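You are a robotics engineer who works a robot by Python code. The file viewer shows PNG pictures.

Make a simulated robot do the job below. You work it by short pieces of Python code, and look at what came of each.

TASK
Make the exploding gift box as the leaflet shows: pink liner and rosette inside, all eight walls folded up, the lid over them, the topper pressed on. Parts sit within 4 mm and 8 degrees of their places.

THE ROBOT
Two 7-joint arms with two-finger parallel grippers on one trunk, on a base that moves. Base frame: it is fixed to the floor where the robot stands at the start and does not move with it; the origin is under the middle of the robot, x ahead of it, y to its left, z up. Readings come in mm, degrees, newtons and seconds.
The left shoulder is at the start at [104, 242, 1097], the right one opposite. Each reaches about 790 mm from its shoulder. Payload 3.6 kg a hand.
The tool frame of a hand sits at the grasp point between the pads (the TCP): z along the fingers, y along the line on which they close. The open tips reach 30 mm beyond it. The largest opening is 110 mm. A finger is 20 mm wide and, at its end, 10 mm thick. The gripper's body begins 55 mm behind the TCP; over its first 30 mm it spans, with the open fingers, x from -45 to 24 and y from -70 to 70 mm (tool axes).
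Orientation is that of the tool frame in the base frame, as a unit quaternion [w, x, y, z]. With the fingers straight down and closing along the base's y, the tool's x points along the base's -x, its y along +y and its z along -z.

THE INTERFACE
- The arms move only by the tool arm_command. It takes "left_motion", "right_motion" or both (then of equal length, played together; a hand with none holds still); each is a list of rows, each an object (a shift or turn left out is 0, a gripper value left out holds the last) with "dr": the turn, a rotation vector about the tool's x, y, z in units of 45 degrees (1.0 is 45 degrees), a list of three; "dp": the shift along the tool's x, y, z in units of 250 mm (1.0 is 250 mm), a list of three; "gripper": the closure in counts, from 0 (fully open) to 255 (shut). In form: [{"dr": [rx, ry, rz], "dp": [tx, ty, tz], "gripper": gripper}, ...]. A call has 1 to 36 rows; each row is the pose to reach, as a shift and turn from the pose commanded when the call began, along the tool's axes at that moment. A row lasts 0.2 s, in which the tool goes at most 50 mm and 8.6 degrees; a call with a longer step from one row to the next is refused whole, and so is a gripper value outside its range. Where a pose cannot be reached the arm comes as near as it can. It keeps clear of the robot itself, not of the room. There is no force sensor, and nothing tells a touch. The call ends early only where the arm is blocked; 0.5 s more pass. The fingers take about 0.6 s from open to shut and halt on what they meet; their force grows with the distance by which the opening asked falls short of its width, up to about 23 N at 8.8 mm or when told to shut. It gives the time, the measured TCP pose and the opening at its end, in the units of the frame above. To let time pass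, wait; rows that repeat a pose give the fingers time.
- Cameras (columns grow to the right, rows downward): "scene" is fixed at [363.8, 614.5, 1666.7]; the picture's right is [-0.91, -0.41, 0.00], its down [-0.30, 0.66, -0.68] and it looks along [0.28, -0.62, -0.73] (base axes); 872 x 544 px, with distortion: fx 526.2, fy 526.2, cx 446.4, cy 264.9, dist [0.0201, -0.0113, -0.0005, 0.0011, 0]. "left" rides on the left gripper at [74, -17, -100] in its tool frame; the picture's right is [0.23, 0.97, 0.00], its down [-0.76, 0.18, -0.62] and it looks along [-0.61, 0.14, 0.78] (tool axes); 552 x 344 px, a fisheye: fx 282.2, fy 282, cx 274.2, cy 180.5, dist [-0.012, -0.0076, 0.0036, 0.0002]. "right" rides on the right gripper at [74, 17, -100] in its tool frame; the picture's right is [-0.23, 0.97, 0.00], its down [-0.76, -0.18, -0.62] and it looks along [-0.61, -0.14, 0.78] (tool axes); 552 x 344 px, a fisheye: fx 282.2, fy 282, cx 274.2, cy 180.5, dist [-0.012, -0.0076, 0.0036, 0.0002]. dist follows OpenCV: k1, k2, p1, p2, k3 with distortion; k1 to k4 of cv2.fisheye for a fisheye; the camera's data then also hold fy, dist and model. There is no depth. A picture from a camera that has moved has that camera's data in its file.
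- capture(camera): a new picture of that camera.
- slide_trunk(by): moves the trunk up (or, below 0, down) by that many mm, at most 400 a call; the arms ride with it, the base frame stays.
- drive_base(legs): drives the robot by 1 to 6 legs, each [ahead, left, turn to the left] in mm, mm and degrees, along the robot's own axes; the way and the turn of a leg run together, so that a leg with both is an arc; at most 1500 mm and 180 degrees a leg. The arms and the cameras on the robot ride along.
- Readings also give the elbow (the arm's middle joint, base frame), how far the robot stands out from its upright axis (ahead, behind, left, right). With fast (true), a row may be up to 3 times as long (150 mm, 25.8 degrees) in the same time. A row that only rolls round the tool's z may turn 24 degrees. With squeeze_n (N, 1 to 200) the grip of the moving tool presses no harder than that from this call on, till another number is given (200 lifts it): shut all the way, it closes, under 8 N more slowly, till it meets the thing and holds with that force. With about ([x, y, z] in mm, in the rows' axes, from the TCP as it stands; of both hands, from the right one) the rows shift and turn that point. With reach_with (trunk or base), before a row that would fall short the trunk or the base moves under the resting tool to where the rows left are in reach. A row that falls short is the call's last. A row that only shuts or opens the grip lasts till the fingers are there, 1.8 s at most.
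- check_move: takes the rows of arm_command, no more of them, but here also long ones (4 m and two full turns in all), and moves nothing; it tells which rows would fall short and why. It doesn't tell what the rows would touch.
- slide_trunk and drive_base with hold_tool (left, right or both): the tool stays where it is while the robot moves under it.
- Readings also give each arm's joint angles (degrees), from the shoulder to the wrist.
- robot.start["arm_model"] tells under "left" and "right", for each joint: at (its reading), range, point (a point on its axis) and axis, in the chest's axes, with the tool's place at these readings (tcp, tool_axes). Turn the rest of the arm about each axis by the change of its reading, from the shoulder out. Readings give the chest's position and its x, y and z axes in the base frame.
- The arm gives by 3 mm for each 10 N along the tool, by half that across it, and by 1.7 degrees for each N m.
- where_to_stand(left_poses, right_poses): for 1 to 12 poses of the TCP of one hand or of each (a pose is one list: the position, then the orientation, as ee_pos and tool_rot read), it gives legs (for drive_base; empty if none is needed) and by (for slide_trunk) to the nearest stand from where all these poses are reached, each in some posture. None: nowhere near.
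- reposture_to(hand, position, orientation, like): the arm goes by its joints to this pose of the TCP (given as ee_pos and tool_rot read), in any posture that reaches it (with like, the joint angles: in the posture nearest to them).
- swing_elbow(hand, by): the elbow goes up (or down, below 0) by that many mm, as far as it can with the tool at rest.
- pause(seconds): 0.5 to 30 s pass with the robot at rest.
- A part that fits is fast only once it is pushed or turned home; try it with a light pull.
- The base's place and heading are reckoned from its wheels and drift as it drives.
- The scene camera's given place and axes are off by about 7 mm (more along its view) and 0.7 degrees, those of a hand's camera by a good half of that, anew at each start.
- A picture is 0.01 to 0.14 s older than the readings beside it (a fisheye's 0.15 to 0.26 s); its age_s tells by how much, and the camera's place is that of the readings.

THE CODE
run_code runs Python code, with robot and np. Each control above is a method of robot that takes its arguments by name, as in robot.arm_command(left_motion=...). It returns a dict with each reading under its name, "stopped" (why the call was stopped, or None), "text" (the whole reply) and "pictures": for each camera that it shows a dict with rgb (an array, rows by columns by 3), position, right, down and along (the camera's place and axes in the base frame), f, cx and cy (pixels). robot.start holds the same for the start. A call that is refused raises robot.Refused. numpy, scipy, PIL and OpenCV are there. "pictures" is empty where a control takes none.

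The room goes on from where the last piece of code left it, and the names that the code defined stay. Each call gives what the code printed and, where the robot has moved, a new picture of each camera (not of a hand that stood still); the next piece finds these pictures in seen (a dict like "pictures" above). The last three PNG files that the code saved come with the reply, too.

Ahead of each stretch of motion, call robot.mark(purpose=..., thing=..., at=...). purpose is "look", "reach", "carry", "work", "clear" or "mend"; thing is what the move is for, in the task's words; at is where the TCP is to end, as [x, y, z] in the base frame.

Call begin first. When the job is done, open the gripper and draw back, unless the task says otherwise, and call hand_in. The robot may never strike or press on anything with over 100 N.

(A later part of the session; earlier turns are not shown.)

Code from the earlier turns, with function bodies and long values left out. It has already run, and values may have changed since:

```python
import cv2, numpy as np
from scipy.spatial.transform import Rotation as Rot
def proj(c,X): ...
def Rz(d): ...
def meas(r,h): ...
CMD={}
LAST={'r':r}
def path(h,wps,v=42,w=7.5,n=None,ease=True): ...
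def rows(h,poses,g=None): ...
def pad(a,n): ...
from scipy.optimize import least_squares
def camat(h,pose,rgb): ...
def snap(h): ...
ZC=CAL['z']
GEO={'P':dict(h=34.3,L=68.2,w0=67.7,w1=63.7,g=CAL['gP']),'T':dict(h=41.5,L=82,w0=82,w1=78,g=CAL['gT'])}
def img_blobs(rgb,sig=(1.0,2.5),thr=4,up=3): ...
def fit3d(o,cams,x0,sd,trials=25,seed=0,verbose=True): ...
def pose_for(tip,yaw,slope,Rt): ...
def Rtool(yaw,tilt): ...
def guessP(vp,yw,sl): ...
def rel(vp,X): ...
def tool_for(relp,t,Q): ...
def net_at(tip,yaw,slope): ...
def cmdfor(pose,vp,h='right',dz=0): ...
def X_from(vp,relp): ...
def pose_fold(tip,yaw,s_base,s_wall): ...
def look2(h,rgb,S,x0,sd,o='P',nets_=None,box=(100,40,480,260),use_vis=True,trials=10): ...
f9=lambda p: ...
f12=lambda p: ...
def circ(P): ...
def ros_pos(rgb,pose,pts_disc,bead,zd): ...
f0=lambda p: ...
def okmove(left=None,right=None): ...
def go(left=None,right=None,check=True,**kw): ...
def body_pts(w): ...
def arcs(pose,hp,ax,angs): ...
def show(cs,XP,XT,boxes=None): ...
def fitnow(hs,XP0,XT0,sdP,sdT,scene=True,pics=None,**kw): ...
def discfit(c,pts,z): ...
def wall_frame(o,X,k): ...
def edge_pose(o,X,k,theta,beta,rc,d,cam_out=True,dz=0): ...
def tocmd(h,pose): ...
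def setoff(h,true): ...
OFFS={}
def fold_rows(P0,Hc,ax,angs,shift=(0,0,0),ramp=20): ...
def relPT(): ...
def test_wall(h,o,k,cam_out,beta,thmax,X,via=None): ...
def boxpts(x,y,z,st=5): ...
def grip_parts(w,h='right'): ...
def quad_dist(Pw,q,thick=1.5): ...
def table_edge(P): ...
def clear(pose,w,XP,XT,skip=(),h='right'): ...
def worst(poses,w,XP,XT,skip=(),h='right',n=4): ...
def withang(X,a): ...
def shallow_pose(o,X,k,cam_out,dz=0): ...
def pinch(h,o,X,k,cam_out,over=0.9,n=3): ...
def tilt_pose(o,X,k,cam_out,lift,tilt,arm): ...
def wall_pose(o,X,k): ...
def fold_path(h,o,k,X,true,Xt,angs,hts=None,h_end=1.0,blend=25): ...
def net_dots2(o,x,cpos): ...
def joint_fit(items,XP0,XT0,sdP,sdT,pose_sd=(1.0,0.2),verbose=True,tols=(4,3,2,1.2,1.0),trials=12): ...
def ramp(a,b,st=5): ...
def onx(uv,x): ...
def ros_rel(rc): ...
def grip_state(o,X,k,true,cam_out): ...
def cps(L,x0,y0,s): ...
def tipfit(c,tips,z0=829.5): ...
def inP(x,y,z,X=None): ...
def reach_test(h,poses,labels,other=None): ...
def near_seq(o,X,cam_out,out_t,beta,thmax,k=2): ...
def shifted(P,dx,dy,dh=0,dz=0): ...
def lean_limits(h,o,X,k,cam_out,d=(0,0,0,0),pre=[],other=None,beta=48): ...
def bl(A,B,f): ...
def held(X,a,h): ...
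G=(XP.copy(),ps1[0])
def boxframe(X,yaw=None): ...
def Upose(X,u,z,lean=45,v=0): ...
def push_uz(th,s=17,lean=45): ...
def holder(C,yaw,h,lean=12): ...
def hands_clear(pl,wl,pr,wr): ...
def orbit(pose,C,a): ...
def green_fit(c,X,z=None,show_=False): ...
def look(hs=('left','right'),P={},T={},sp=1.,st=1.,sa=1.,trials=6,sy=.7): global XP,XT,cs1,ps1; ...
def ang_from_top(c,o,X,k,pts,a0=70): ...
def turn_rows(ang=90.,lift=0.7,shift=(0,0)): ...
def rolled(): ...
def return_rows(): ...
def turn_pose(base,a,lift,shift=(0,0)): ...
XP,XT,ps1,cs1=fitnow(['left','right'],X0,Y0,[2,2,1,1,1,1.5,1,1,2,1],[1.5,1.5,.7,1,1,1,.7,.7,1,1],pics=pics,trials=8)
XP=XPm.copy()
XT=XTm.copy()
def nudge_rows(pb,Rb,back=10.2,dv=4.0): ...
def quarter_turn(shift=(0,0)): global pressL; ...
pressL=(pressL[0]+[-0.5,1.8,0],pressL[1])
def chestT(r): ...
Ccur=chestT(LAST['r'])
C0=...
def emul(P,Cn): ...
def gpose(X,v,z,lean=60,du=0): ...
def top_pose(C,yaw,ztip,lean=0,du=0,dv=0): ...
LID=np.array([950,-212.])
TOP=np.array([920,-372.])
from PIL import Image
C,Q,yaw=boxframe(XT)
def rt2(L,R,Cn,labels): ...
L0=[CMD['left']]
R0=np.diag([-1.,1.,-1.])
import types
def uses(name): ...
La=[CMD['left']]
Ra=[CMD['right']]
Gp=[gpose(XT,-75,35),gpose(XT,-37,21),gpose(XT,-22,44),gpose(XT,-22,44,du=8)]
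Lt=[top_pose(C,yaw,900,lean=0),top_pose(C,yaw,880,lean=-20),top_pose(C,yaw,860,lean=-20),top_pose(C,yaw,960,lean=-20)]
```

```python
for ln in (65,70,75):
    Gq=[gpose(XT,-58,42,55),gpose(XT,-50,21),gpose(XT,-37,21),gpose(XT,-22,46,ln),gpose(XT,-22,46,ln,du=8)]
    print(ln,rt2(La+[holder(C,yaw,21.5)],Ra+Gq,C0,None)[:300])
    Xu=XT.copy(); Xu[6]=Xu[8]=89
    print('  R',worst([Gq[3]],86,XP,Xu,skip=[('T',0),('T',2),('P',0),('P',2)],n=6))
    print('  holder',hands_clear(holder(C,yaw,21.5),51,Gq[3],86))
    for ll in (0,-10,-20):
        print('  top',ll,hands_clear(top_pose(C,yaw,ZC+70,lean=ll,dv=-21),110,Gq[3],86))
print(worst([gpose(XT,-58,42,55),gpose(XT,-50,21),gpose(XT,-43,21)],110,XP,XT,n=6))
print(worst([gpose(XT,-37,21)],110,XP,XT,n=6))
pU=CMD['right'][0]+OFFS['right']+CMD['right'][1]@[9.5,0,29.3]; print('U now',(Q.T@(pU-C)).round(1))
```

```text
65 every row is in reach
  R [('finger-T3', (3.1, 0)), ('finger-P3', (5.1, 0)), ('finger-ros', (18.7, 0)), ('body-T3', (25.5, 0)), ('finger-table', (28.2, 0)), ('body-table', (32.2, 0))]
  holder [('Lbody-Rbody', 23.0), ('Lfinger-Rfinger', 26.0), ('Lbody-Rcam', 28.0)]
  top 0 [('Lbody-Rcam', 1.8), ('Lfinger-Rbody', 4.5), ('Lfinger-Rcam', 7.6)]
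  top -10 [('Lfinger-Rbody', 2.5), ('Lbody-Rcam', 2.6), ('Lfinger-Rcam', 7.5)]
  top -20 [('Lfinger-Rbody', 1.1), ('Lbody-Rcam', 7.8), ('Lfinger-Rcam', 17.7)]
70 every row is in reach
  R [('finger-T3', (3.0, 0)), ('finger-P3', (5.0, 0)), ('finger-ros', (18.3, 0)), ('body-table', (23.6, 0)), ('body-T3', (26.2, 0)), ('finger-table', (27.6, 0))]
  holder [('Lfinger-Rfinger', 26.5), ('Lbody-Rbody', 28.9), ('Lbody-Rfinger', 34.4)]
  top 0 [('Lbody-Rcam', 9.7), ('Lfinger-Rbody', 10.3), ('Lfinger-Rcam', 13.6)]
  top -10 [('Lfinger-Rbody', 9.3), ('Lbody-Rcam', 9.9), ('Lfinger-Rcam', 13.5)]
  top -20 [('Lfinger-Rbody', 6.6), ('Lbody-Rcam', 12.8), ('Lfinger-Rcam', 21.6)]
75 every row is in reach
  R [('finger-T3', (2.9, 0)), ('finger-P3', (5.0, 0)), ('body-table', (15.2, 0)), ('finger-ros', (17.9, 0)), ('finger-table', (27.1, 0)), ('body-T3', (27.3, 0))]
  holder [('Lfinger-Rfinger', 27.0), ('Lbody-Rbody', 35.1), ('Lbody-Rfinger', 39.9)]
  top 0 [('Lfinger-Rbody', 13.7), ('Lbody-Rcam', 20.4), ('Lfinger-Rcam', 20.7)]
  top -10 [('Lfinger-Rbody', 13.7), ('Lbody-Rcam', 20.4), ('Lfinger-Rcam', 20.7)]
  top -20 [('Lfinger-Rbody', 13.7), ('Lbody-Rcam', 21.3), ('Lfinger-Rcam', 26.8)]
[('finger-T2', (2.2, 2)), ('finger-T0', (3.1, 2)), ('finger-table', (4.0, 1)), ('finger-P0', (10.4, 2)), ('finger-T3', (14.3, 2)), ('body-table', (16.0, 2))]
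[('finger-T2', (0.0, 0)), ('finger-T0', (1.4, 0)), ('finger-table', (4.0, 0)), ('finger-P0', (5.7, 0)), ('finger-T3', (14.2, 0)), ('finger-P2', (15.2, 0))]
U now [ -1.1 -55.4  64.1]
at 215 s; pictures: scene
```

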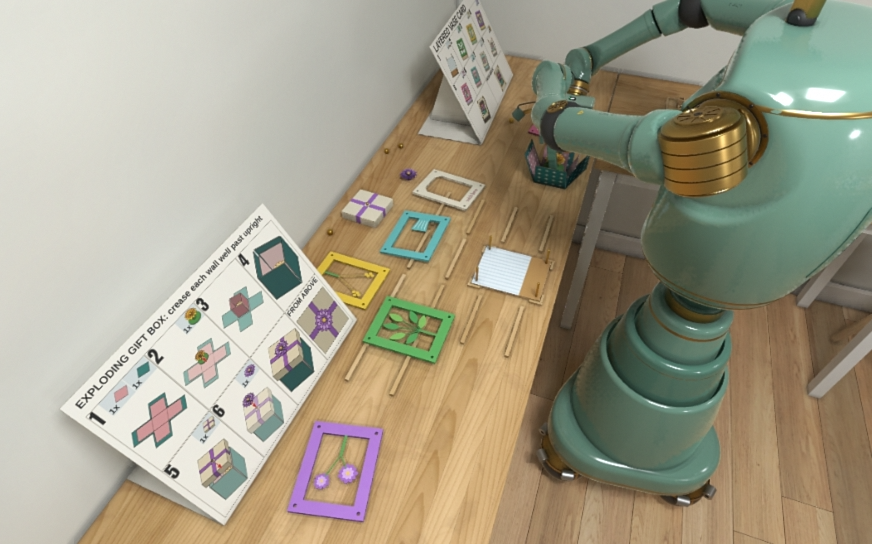

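```python
tgt=tocmd('right',gpose(XT,-55,40,58,du=-1))
robot.mark(purpose='reach',thing='near and far walls of the gift box',at=[float(x) for x in tgt[0]])
Rp=[CMD['right']]+path('right',[tgt],v=12,w=4)
r=go(right=Rp,gr=0)
print(worst([(p+OFFS['right'],R) for p,R in Rp[2:]],110,XP,XT))
b4={h:meas(r,h) for h in('left','right')}
r=robot.slide_trunk(by=-140,hold_tool='both'); LAST['r']=r
print(r['text'][-1400:])
for h in b4: print(h,(meas(r,h)[0]-b4[h][0]).round(1),np.degrees(Rot.from_matrix(meas(r,h)[1]@b4[h][1].T).as_rotvec()).round(2))
```

```text
right t 216.5 pos [ 581.7 -619.   847.9] err [ 1.4  2.4 -1.8] rot err [ 0.2 -0.4 -0.3] w 109.6 q [74.3, 25.2, -119.4, 39.2, -40.2, 92.7, -156.7] elb [368.6, -731.4, 1123.8]
[('finger-T3', (13.8, 3)), ('finger-T0', (14.3, 2)), ('finger-T2', (15.0, 3)), ('finger-P3', (17.0, 0))]
time: 219.3
left_ee_pos: [580.2, -536.0, 878.1]
left_tool_rot: [0.0, 0.994, 0.03, -0.102]
left_width: 50.8
left_joint angles: [88.1, -5.7, -76.9, 72.9, -138.4, 120.7, 57.8]
left_elbow: [610.1, -246.9, 1028.7]
right_ee_pos: [581.2, -619.5, 848.2]
right_tool_rot: [-0.354, 0.592, 0.644, 0.33]
right_width: 109.6
right_joint angles: [103.1, 47.4, -119.1, 84.2, -42.6, 76.6, -131.7]
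right_elbow: [342.2, -828.4, 1086.9]
trunk travel left (down, up): [-219.0, 544.0]
robot x, y, heading: [173.2, -297.4, -18.5]
stands out: [612.0, 290.0, 300.0, 530.0]
chest position: [252.3, -319.3, 1107.6]
chest axes: [[0.9235, -0.3077, -0.2292], [0.3162, 0.9487, 0.0001], [0.2174, -0.0726, 0.9734]]
left [-0.1 -0.1  0.4] [0. 0. 0.]
right [-0.5 -0.5  0.3] [-0.25  0.02  0.11]
at 219 s; pictures: scene, right
```

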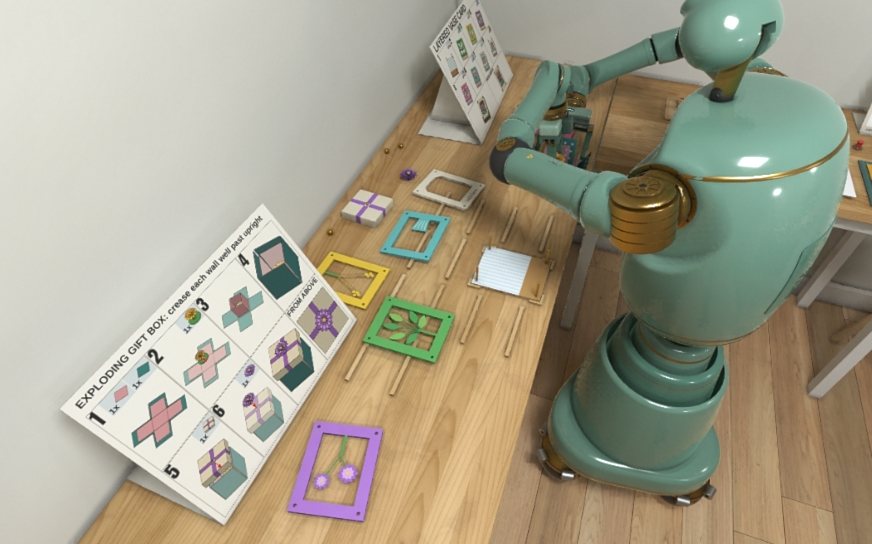

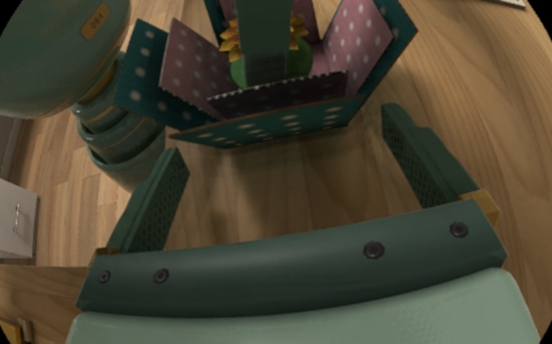

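```python
look(sp=1,st=.7,sa=1.5,trials=6,sy=.7)
print(XP.round(1),XT.round(1))
print(pressL[0], CMD['left'][0])
```

```text
P [579.8, -533.8, 803.2, -0.0, -0.0, 3.8, 66.8, 68.3, 67.9, 75.1] 
T [574.0, -533.9, 802.0, 0.0, -0.0, 4.6, 65.1, 67.9, 61.9, 68.2] 
hand corr [-0.51, -0.56, 0.85, -0.16, 0.15, -0.06, -0.28, -1.24, 0.05, -0.0, 0.19, -0.08] score 74.8 [[0, 16, 7, 11, 0, 4, 4, 2], [13, 3, 11, 4, 2, 0, 6, 2], [1, 0, 1, 2, 0, 0, 0, 2]]
left true [ 580.2 -535.4  879. ] [-176.64  -11.86   -0.49] true-cmd [-0.   1.   3.9]
right true [ 580.2 -619.9  849.2] [-85.45  -3.77  57.64] true-cmd [-0.1  1.5 -0.4]
pink rel teal [ 5.8 -0.4  1.2] -0.8
[ 579.8 -533.8  803.2   -0.    -0.     3.8   66.8   68.3   67.9   75.1] [ 574.  -533.9  802.     0.    -0.     4.6   65.1   67.9   61.9   68.2]
[ 580.19143899 -536.32809345  847.0597247 ] [ 580.19143899 -536.32809345  875.0597247 ]
at 219 s; pictures: b.png, c.png, a.png
```

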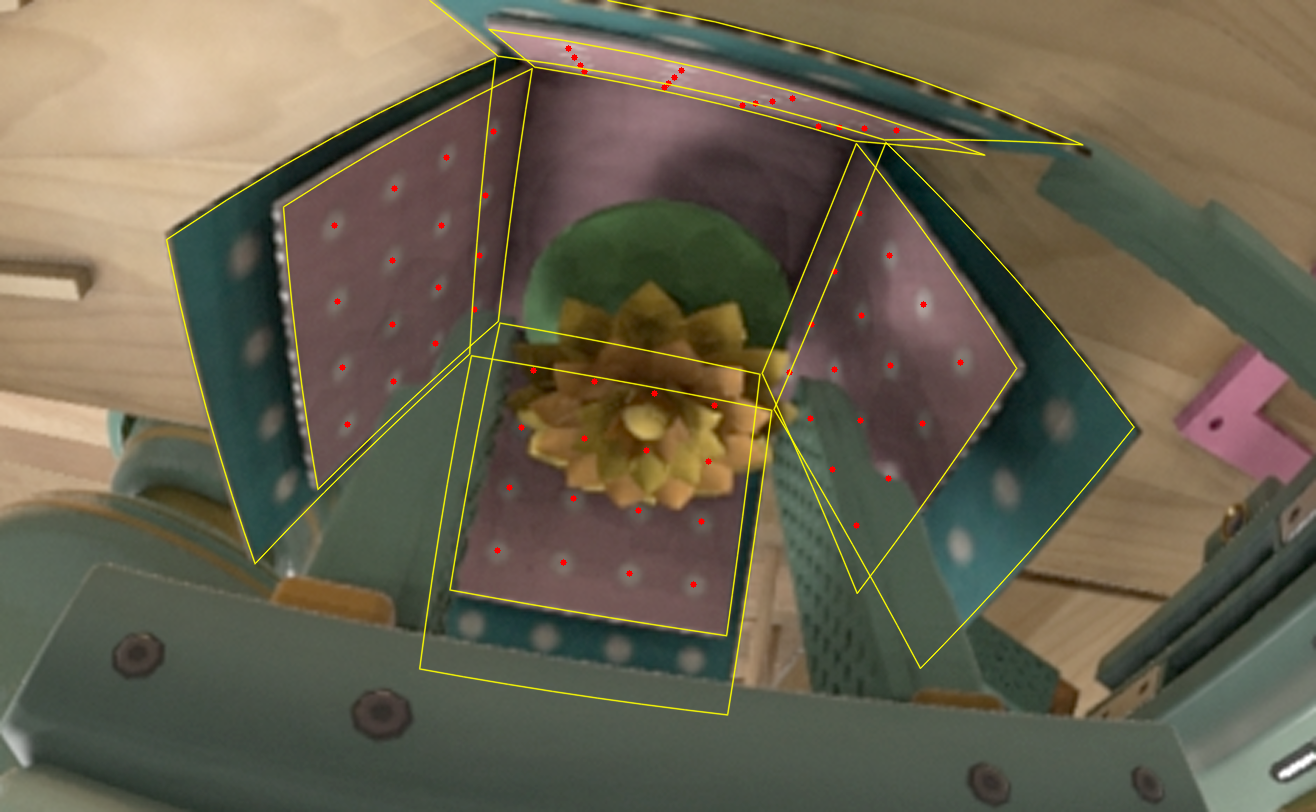

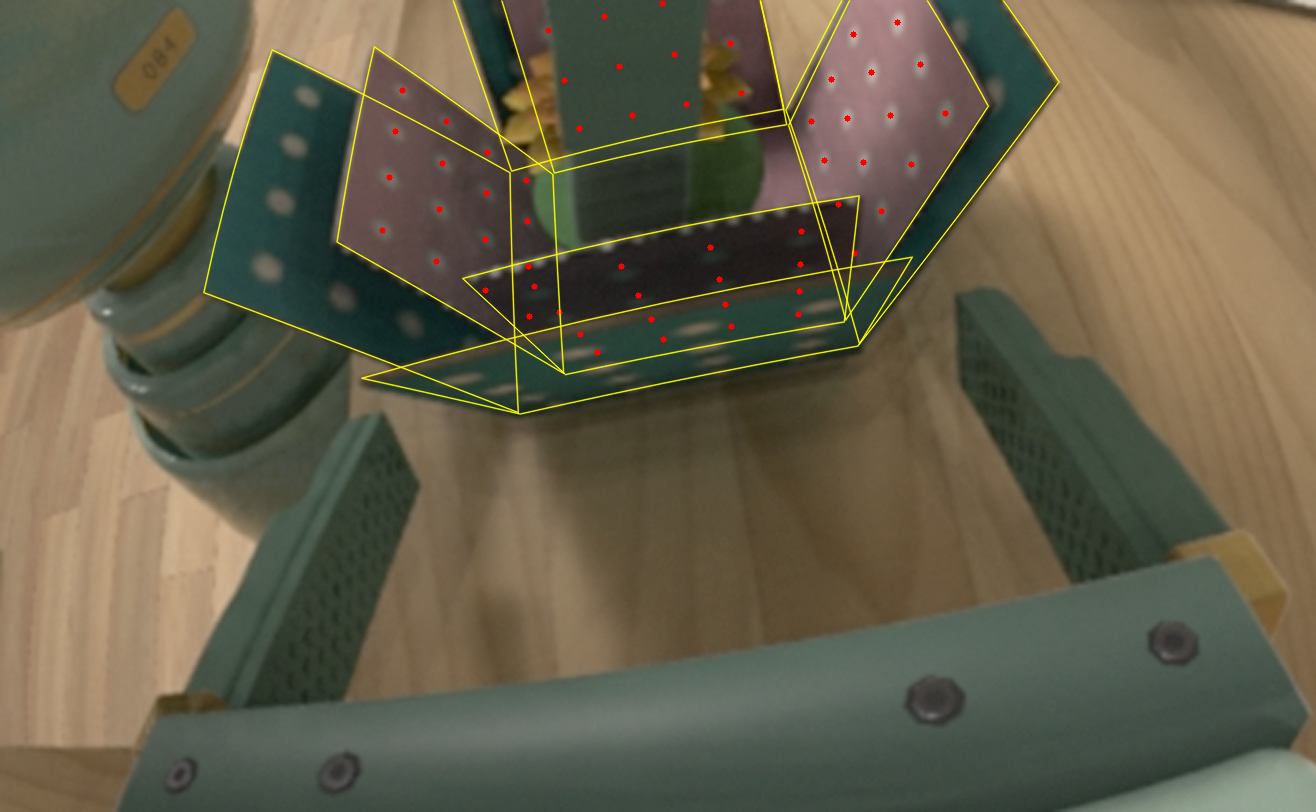

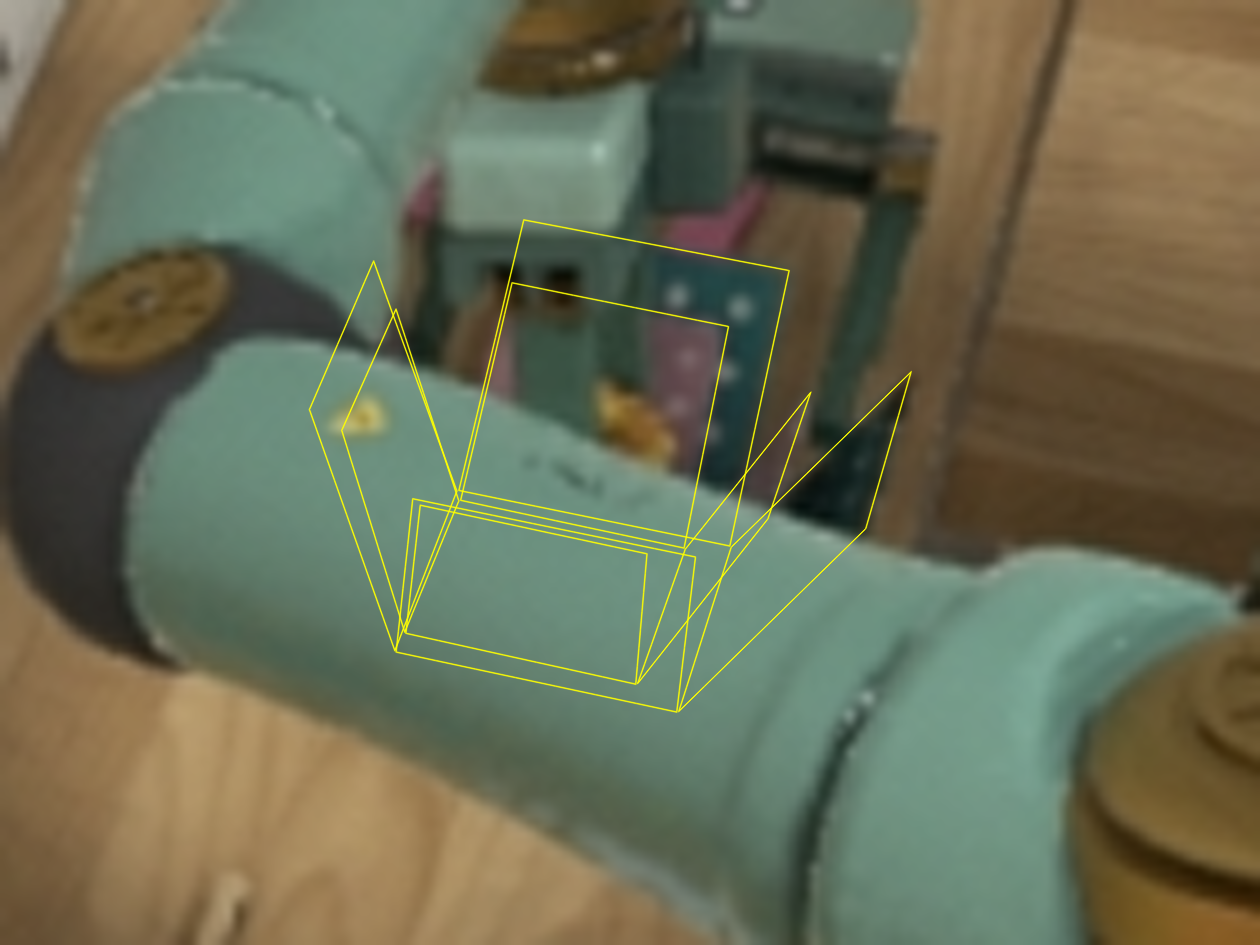

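```python
setoff('left',ps1[0]); setoff('right',ps1[1])
C,Q,yaw=boxframe(XT); ex,ey=Q[:,0],Q[:,1]
pb=pressL[0]-1.4*ex+2.5*ey+[0,0,-0.4]; Rb=pressL[1]
Lp=nudge_rows(pb,Rb,back=8.9,dv=2.0)
tgt=tocmd('right',gpose(XT,-47,19.5,58,du=-1))
Rp=path('right',[tgt],n=len(Lp)-2)
print(worst([(p+OFFS['right'],R) for p,R in Rp],110,XP,XT))
robot.mark(purpose='carry',thing='rosette (centre the liner, set the rosette down)',at=[float(x) for x in pb])
r=go(left=Lp+Lp[-1:],right=Rp)
pressL=CMD['left']
XP[:2]=(C+0.3*ex-0.3*ey)[:2]
look(sp=2,st=.7,sa=1.5,trials=6,sy=1.2)
rc=green_fit(cs1[0],XP); ros_rel(rc)
```

```text
off left [-0.   1.   3.9] [-0.16 -0.03 -0.27]
off right [-0.1  1.5 -0.4] [-0.05 -0.17 -0.25]
[('finger-table', (2.7, 10)), ('finger-T0', (6.0, 10)), ('finger-T2', (6.7, 10)), ('finger-P0', (12.9, 10))]
left t 222.2 pos [ 578.1 -534.   852. ] err [-0.5 -0.1  5.3] rot err [-0.1 -0.1 -0.2] w 50.8 q [85.2, -5.2, -78.1, 73.1, -139.1, 117.9, 58.6] elb [606.5, -241.3, 1015.0]
right t 222.2 pos [ 580.2 -611.2  827.3] err [ 0.9  0.9 -2.1] rot err [ 0.4  0.  -0.2] w 109.6 q [99.9, 45.8, -118.5, 83.1, -42.1, 74.6, -132.0] elb [353.9, -825.7, 1075.1]
P [572.8, -532.9, 802.6, -0.3, -0.1, 4.6, 65.8, 68.4, 66.8, 74.4] 
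T [573.1, -535.3, 802.0, 0.0, -0.0, 4.7, 65.6, 65.4, 62.9, 69.3] 
hand corr [-0.9, 1.2, 1.18, -0.05, 0.26, -0.06, 0.49, 0.22, 1.36, -0.42, -0.12, 0.25] score 61.4 [[0, 9, 8, 8, 0, 4, 0, 3], [11, 4, 13, 4, 3, 0, 4, 6], [0, 0, 1, 5, 0, 0, 1, 1]]
left true [ 577.7 -531.6  853.2] [-176.63  -12.08   -0.51] true-cmd [-0.9  2.4  6.5]
right true [ 580.  -610.2  829.7] [-85.1   -4.21  57.7 ] true-cmd [0.7 1.9 0.3]
pink rel teal [-0.1  2.4  0.6] -0.0
rim pts 50 rms 0.29
rosette rel pink [0.4 0.9]
at 222 s; pictures: scene, right, left, b.png, c.png, a.png
```

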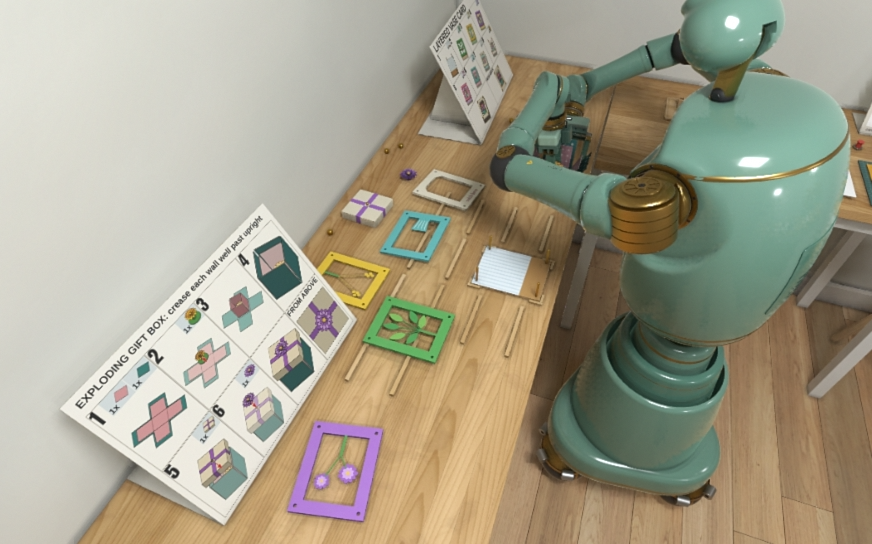

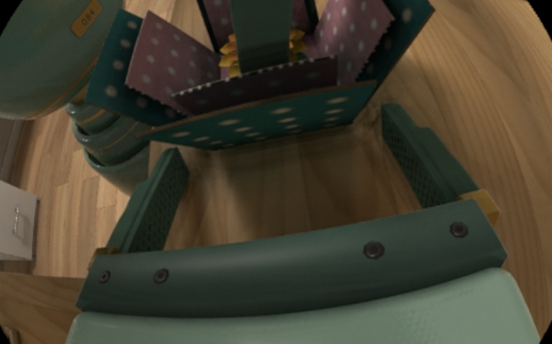

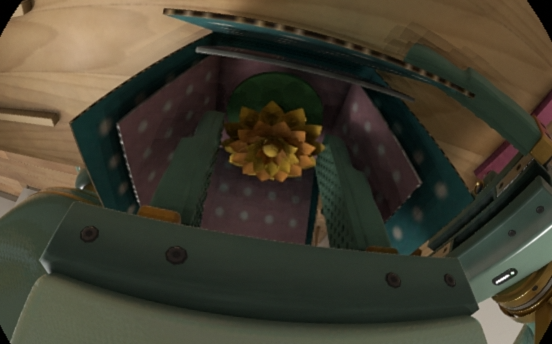

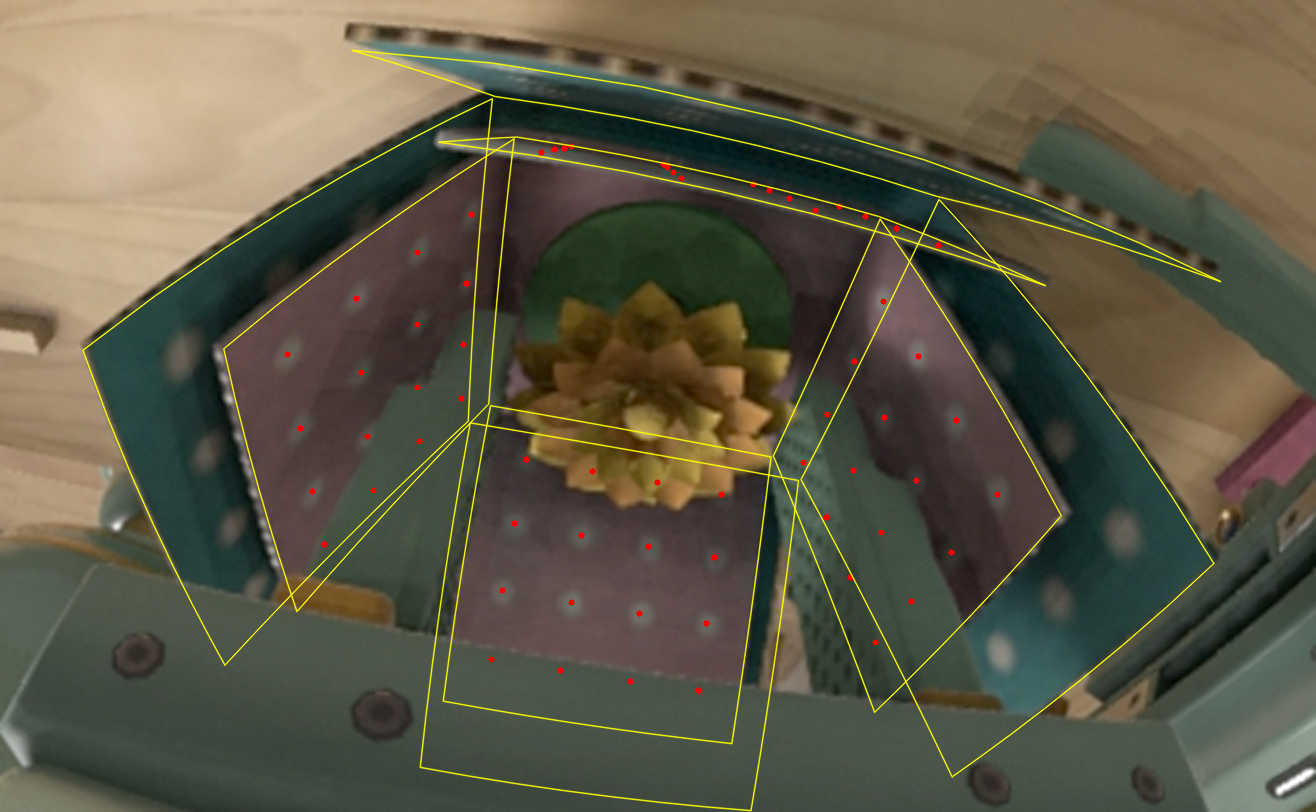

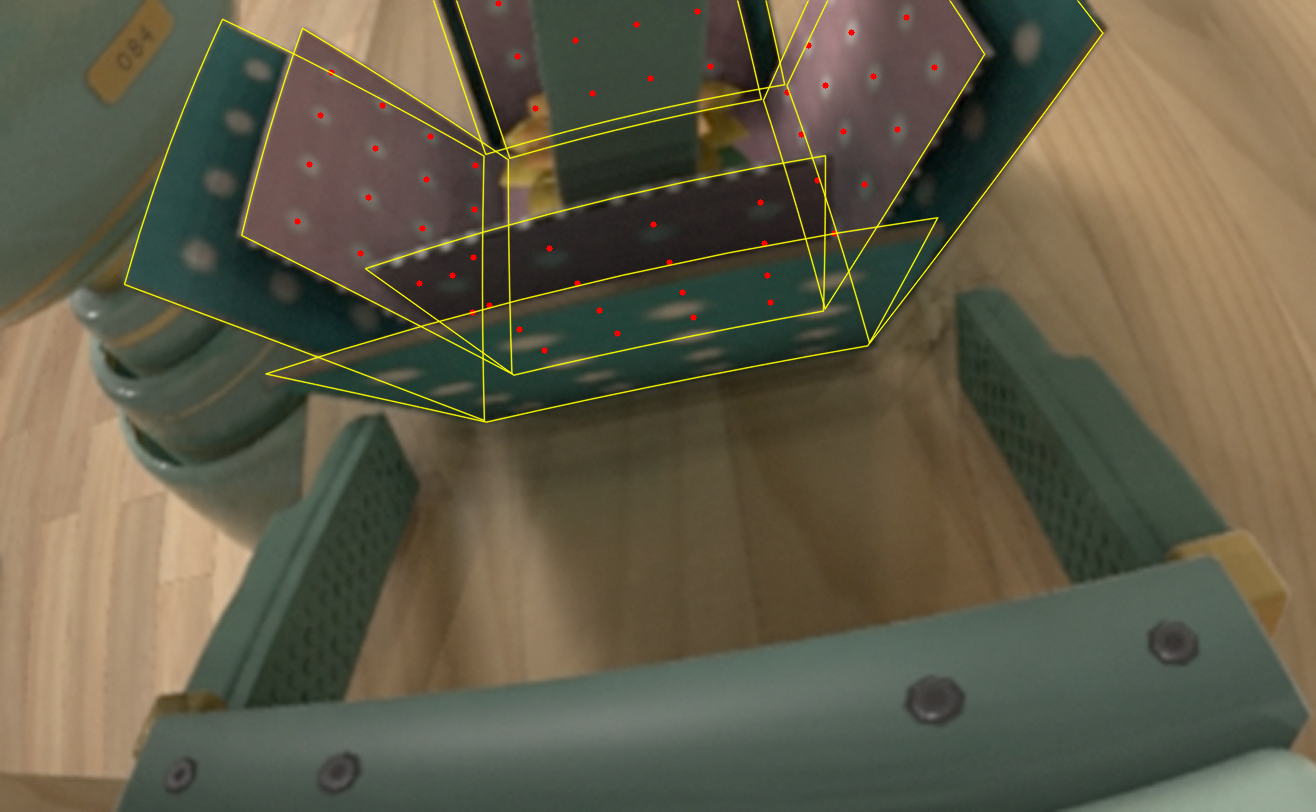

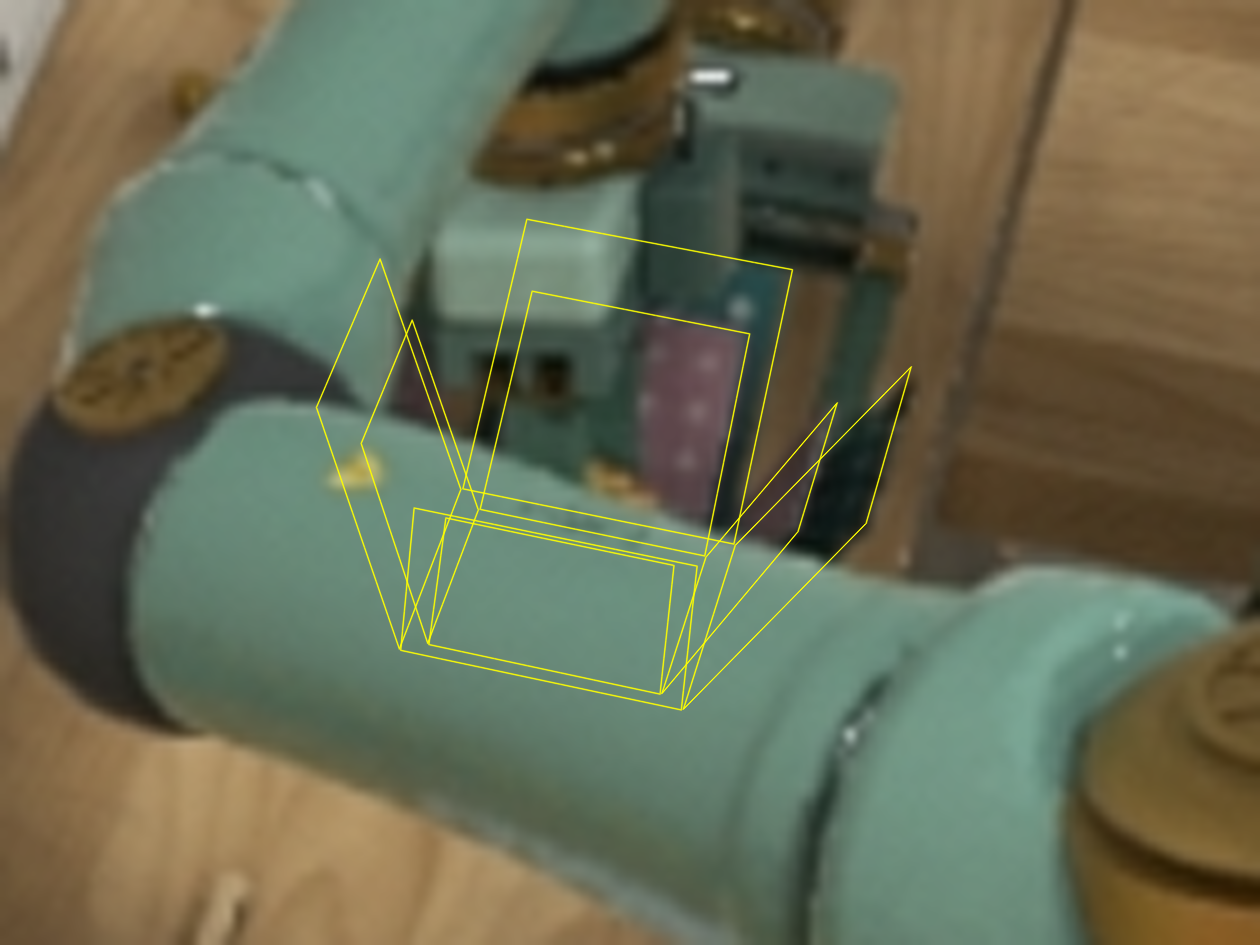

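```python
XT=np.array([574.,-533.9,802,0,0,4.6,65.1,67.9,61.9,68.2]); 
pics={h:snap(h) for h in ['left','right','scene']}
XP1,XT1,ps1,cs1=fitnow(['left','right'],XP,XT,[1,1,.2,.3,.3,.7,1,1,1,1],[1,1,.05,.05,.05,.5,.3,.3,.6,.3],scene=False,pics=pics,trials=10)
XP,XT=XP1,XT1; relPT(); rc=green_fit(cs1[0],XP); ros_rel(rc)
```

```text
P [573.2, -533.0, 802.6, -0.3, -0.1, 4.5, 65.7, 68.7, 67.0, 74.4] 
T [573.6, -534.9, 802.0, 0.0, -0.0, 4.4, 65.4, 66.3, 62.4, 68.9] 
hand corr [-0.71, 0.95, 1.05, 0.02, 0.33, -0.14, 0.78, 0.16, 1.3, -0.36, -0.07, 0.14] score 54.5 [[0, 8, 8, 8, 0, 4, 0, 3], [11, 4, 13, 4, 3, 0, 4, 6]]
left true [ 577.9 -531.8  853. ] [-176.71  -12.15   -0.42] true-cmd [-0.7  2.1  6.4]
right true [ 580.3 -610.2  829.6] [-85.21  -4.14  57.77] true-cmd [1.  1.9 0.2]
pink rel teal [-0.3  1.9  0.6] 0.1
rim pts 50 rms 0.29
rosette rel pink [0.3 0.9]
at 222 s; pictures: b.png, c.png
```

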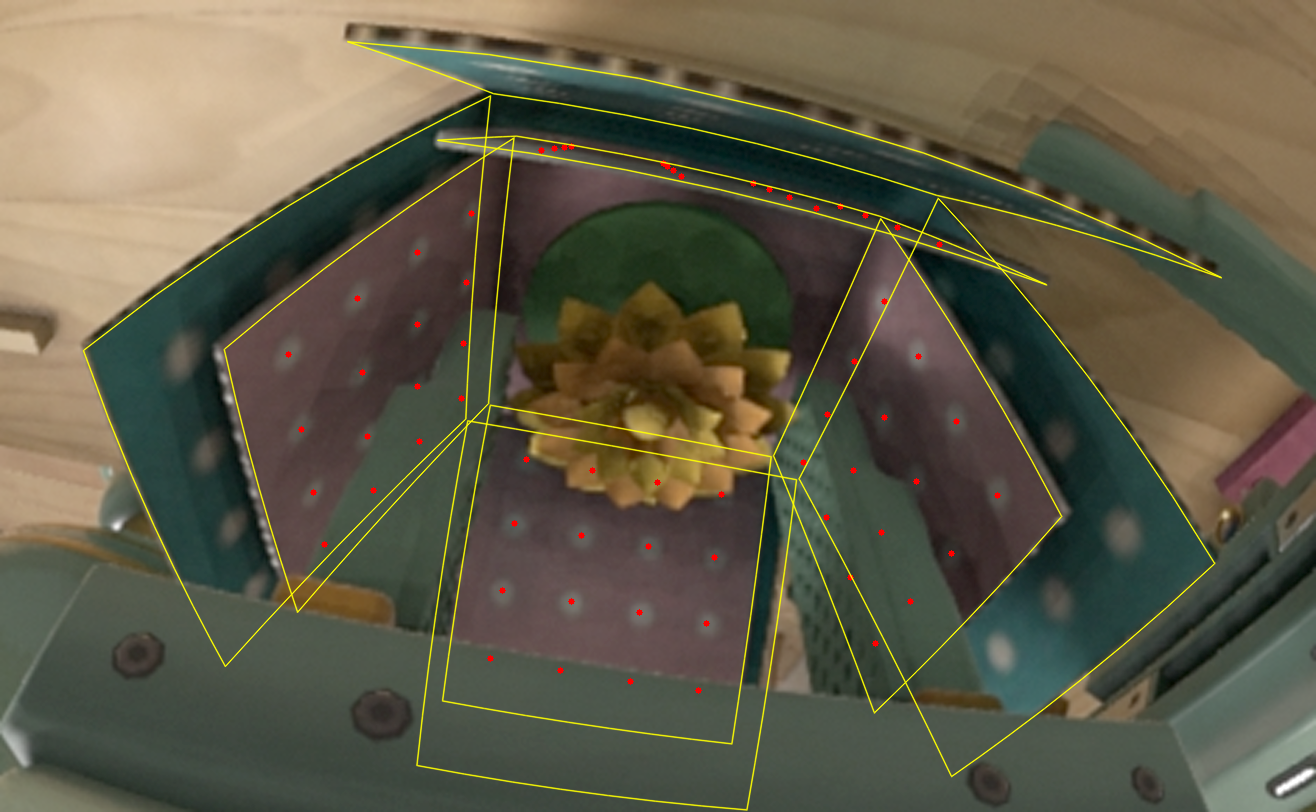

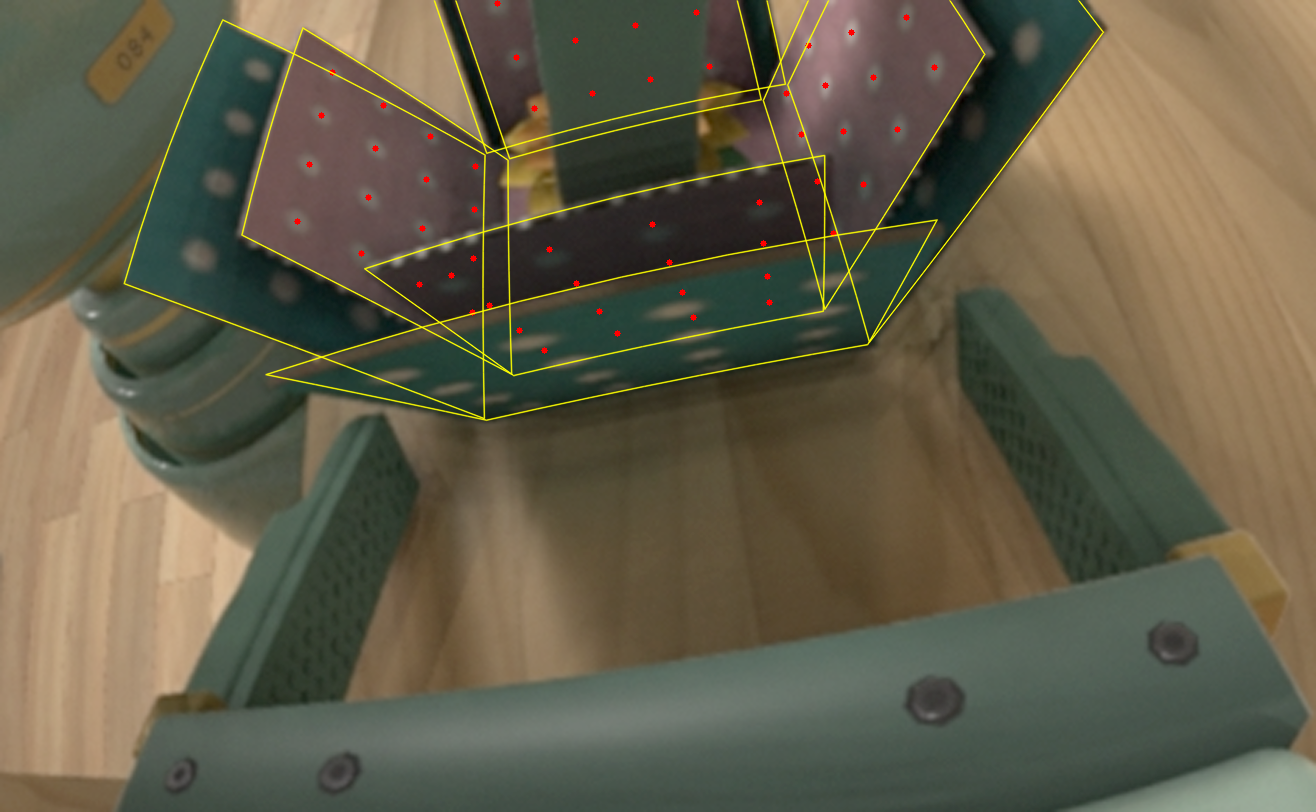

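```python
def hand_boxes(pose,w,h):
    s_=1 if h=='right' else -1; B=[]
    for s in(-1,1):
        B+=[((-11,11),sorted((s*(w/2-1),s*(w/2+10))),(0,31)),((-11,11),sorted((s*(w/2-1),s*(w/2+15))),(-55,2))]
    B+=[((-25,25),(-71,71),(-85,-54)),((-45,-24),(-22,22),(-95,-54))]
    return [(pose,np.array(b,float)) for b in B]
def occl(P,cpos,boxes,shrink=0.):
    hit=np.zeros(len(P),bool)
    for (p,R),b in boxes:
        o=(P-p)@R; d=(cpos-P)@R; d=np.where(abs(d)<1e-9,1e-9,d)
        t0=(b[:,0]-o)/d; t1=(b[:,1]-o)/d; lo=np.minimum(t0,t1).max(1); hi=np.maximum(t0,t1).min(1)
        hit|=(lo<hi)&(hi>0.004)&(lo<0.97)
    return hit
def wall_box(o,X,k,grow=0):
    H,Qw=wall_pose(o,X,k); g=GEO[o]; return ((H,Qw),np.array([(0,g['L']+grow),(-g['w0']/2-grow+1,g['w0']/2+grow-1),(-1.5,0)]))
def wall_samples(o,X,k,cpos,step=3):
    """silhouette sample points in wall coordinates, with their tangents"""
    H,Qw=wall_pose(o,X,k); g=GEO[o]; c=Qw.T@(cpos-H); L=g['L']; out=[]
    front=c[2]>0; back=c[2]<-1.5
    for s in(-1,1):
        side=s*c[1]>g['w0']/2
        n=(-1.5 if side else 0) if front else (0 if side else -1.5)
        for r_ in np.arange(3,L-2,step): out.append(([r_,s*bl(g['w0'],g['w1'],r_/L)/2,n],[1,0,0],[0,s,0]))
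    top=c[0]>L; n=(-1.5 if top else 0) if front else (0 if top else -1.5)
    for s in np.arange(-g['w1']/2+3,g['w1']/2-2,step): out.append(([L,s,n],[0,1,0],[1,0,0]))
    if o=='T' and back:
        for s in np.arange(-38,39,step): out.append(([-0.3,s,-1.5],[0,1,0],[-1,0,0]))
    return np.array(out,float)
def edge_fit(pics,poses,ws,XP0,XT0,sdP,sdT,pose_sd=(.7,.2),extra=[],spans=(4,3,2,1.5),verbose=True,skip=()):
    hs=list(pics); x0=np.r_[XP0,XT0,np.zeros(6*len(hs))]; sd=np.r_[sdP,sdT,np.tile([pose_sd[0]]*3+[pose_sd[1]]*3,len(hs))]
    hp=lambda x,i,h:(poses[h][0]+x[20+6*i:23+6*i],Rot.from_rotvec(np.radians(x[23+6*i:26+6*i])).as_matrix()@poses[h][1])
    cams=lambda x:[camat(h,hp(x,i,h),pics[h]['rgb']) for i,h in enumerate(hs)]
    ims=[cv2.GaussianBlur((pics[h]['rgb']/255.).astype(np.float32)**0.8,(0,0),0.6) for h in hs]
    x=x0.copy(); HB=sum([hand_boxes(poses[h],ws[h],h) for h in poses],[])+list(extra)
    XX=lambda x,o:x[:10] if o=='P' else x[10:20]
    for span in spans:
        M=[]
        for i,c in enumerate(cams(x)):
            for o in 'PT':
                for k in range(4):
                    if (o,k) in skip: continue
                    S=wall_samples(o,XX(x,o),k,c['position']); H,Qw=wall_pose(o,XX(x,o),k); W=H+S[:,0]@Qw.T
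                    ok=~occl(W,c['position'],HB+[wall_box(o2,XX(x,o2),k2,1.5) for o2 in 'PT' for k2 in range(4) if (o2,k2)!=(o,k)])
                    ok&=(W-c['position'])@c['along']>0.35*np.linalg.norm(W-c['position'],axis=1)
                    if not ok.any(): continue
                    S=S[ok]; W=W[ok]; u=proj(c,W); t=proj(c,W+S[:,1]@Qw.T*.5)-u; tl=np.linalg.norm(t,axis=1); t/=tl[:,None]; n=np.c_[-t[:,1],t[:,0]]
                    ss=np.arange(-span-1,span+1.01,.25); U=(u[:,None]+ss[None,:,None]*n[:,None]).astype(np.float32)
                    v=sum(cv2.remap(ims[i],U[...,0]+np.float32(a*t[:,:1]),U[...,1]+np.float32(a*t[:,1:]),cv2.INTER_LINEAR) for a in(-2,-1,0,1,2))/5
                    gm=np.linalg.norm(v[:,4:]-v[:,:-4],axis=2); s2=ss[2:-2]; j=gm.argmax(1); gmax=gm.max(1)
                    good=(j>0)&(j<len(s2)-1)&(gmax>0.022)&(u[:,0]>6)&(u[:,0]<545)&(u[:,1]>6)&(u[:,1]<337)&(tl>.15)
                    if good.any(): M.append((i,o,k,S[good,0],(u+s2[j][:,None]*n)[good],n[good],np.minimum(gmax[good]/0.07,1)))
        def res(y):
            cs=cams(y); out=[]
            for i,o,k,S,u,n,wt in M:
                H,Qw=wall_pose(o,XX(y,o),k); out.append(((proj(cs[i],H+S@Qw.T)-u)*n).sum(1)*wt)
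            return out
        s=least_squares(lambda y:np.r_[np.concatenate(res(y))/0.6,(y-x0)/sd*2],x,loss='soft_l1',max_nfev=6); x=s.x
    if verbose:
        print('P',x[:10].round(1).tolist(),'\nT',x[10:20].round(1).tolist(),'\nhand corr',x[20:].round(2).tolist())
        print([(hs[m[0]][0],m[1]+str(m[2]),len(e),round(float(np.median(abs(e))),2)) for m,e in zip(M,res(x))])
        d=Rz(-x[15])@(x[:3]-x[10:13]); print('pink rel teal',d.round(1),round(x[5]-x[15],1))
    cs=cams(x)
    for i,c in enumerate(cs):
        im=cv2.resize((np.clip((c['rgb']/255.)**0.75*1.15,0,1)*255).astype(np.uint8),None,fx=2.5,fy=2.5,interpolation=cv2.INTER_CUBIC)
        for m in M:
            if m[0]==i:
                H,Qw=wall_pose(m[1],XX(x,m[1]),m[2])
                for a,b in zip(m[4],proj(c,H+m[3]@Qw.T)):
                    cv2.circle(im,tuple(int(z*16) for z in (a+.5)*2.5-.5),24,(255,0,0),-1,shift=4); cv2.circle(im,tuple(int(z*16) for z in (b+.5)*2.5-.5),14,(255,255,0),-1,shift=4)
        Image.fromarray(im).save('bc'[i]+'.png')
    return x[:10],x[10:20],{h:hp(x,i,h) for i,h in enumerate(hs)},cs
EP,ET,eps,ecs=edge_fit({h:pics[h] for h in('left','right')},{'left':ps1[0],'right':ps1[1]},{'left':51,'right':110},XP,XT,[1.5,1.5,.2,.2,.2,1,2,2,2,2],[1.5,1.5,.05,.05,.05,1,2,2,2,2])
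```

```text
P [573.0, -532.7, 803.0, -0.2, -0.0, 5.0, 66.1, 68.0, 66.7, 73.4] 
T [574.1, -534.1, 802.0, -0.0, -0.0, 4.2, 65.9, 67.6, 60.6, 67.6] 
hand corr [0.34, -0.03, 0.69, 0.05, -0.03, 0.16, -0.55, -0.17, -0.84, 0.47, 0.06, -0.07]
[('l', 'P0', 43, 0.28), ('l', 'P1', 35, 0.19), ('l', 'P2', 12, 0.41), ('l', 'P3', 29, 0.25), ('l', 'T0', 71, 0.18), ('l', 'T1', 38, 0.16), ('l', 'T2', 6, 0.25), ('l', 'T3', 35, 0.3), ('r', 'P0', 23, 0.43), ('r', 'P1', 17, 0.34), ('r', 'P2', 51, 0.33), ('r', 'P3', 33, 0.54), ('r', 'T0', 14, 0.27), ('r', 'T1', 12, 0.14), ('r', 'T2', 40, 0.42), ('r', 'T3', 101, 0.22)]
pink rel teal [-1.   1.5  1. ] 0.8
at 222 s; pictures: b.png, c.png
```

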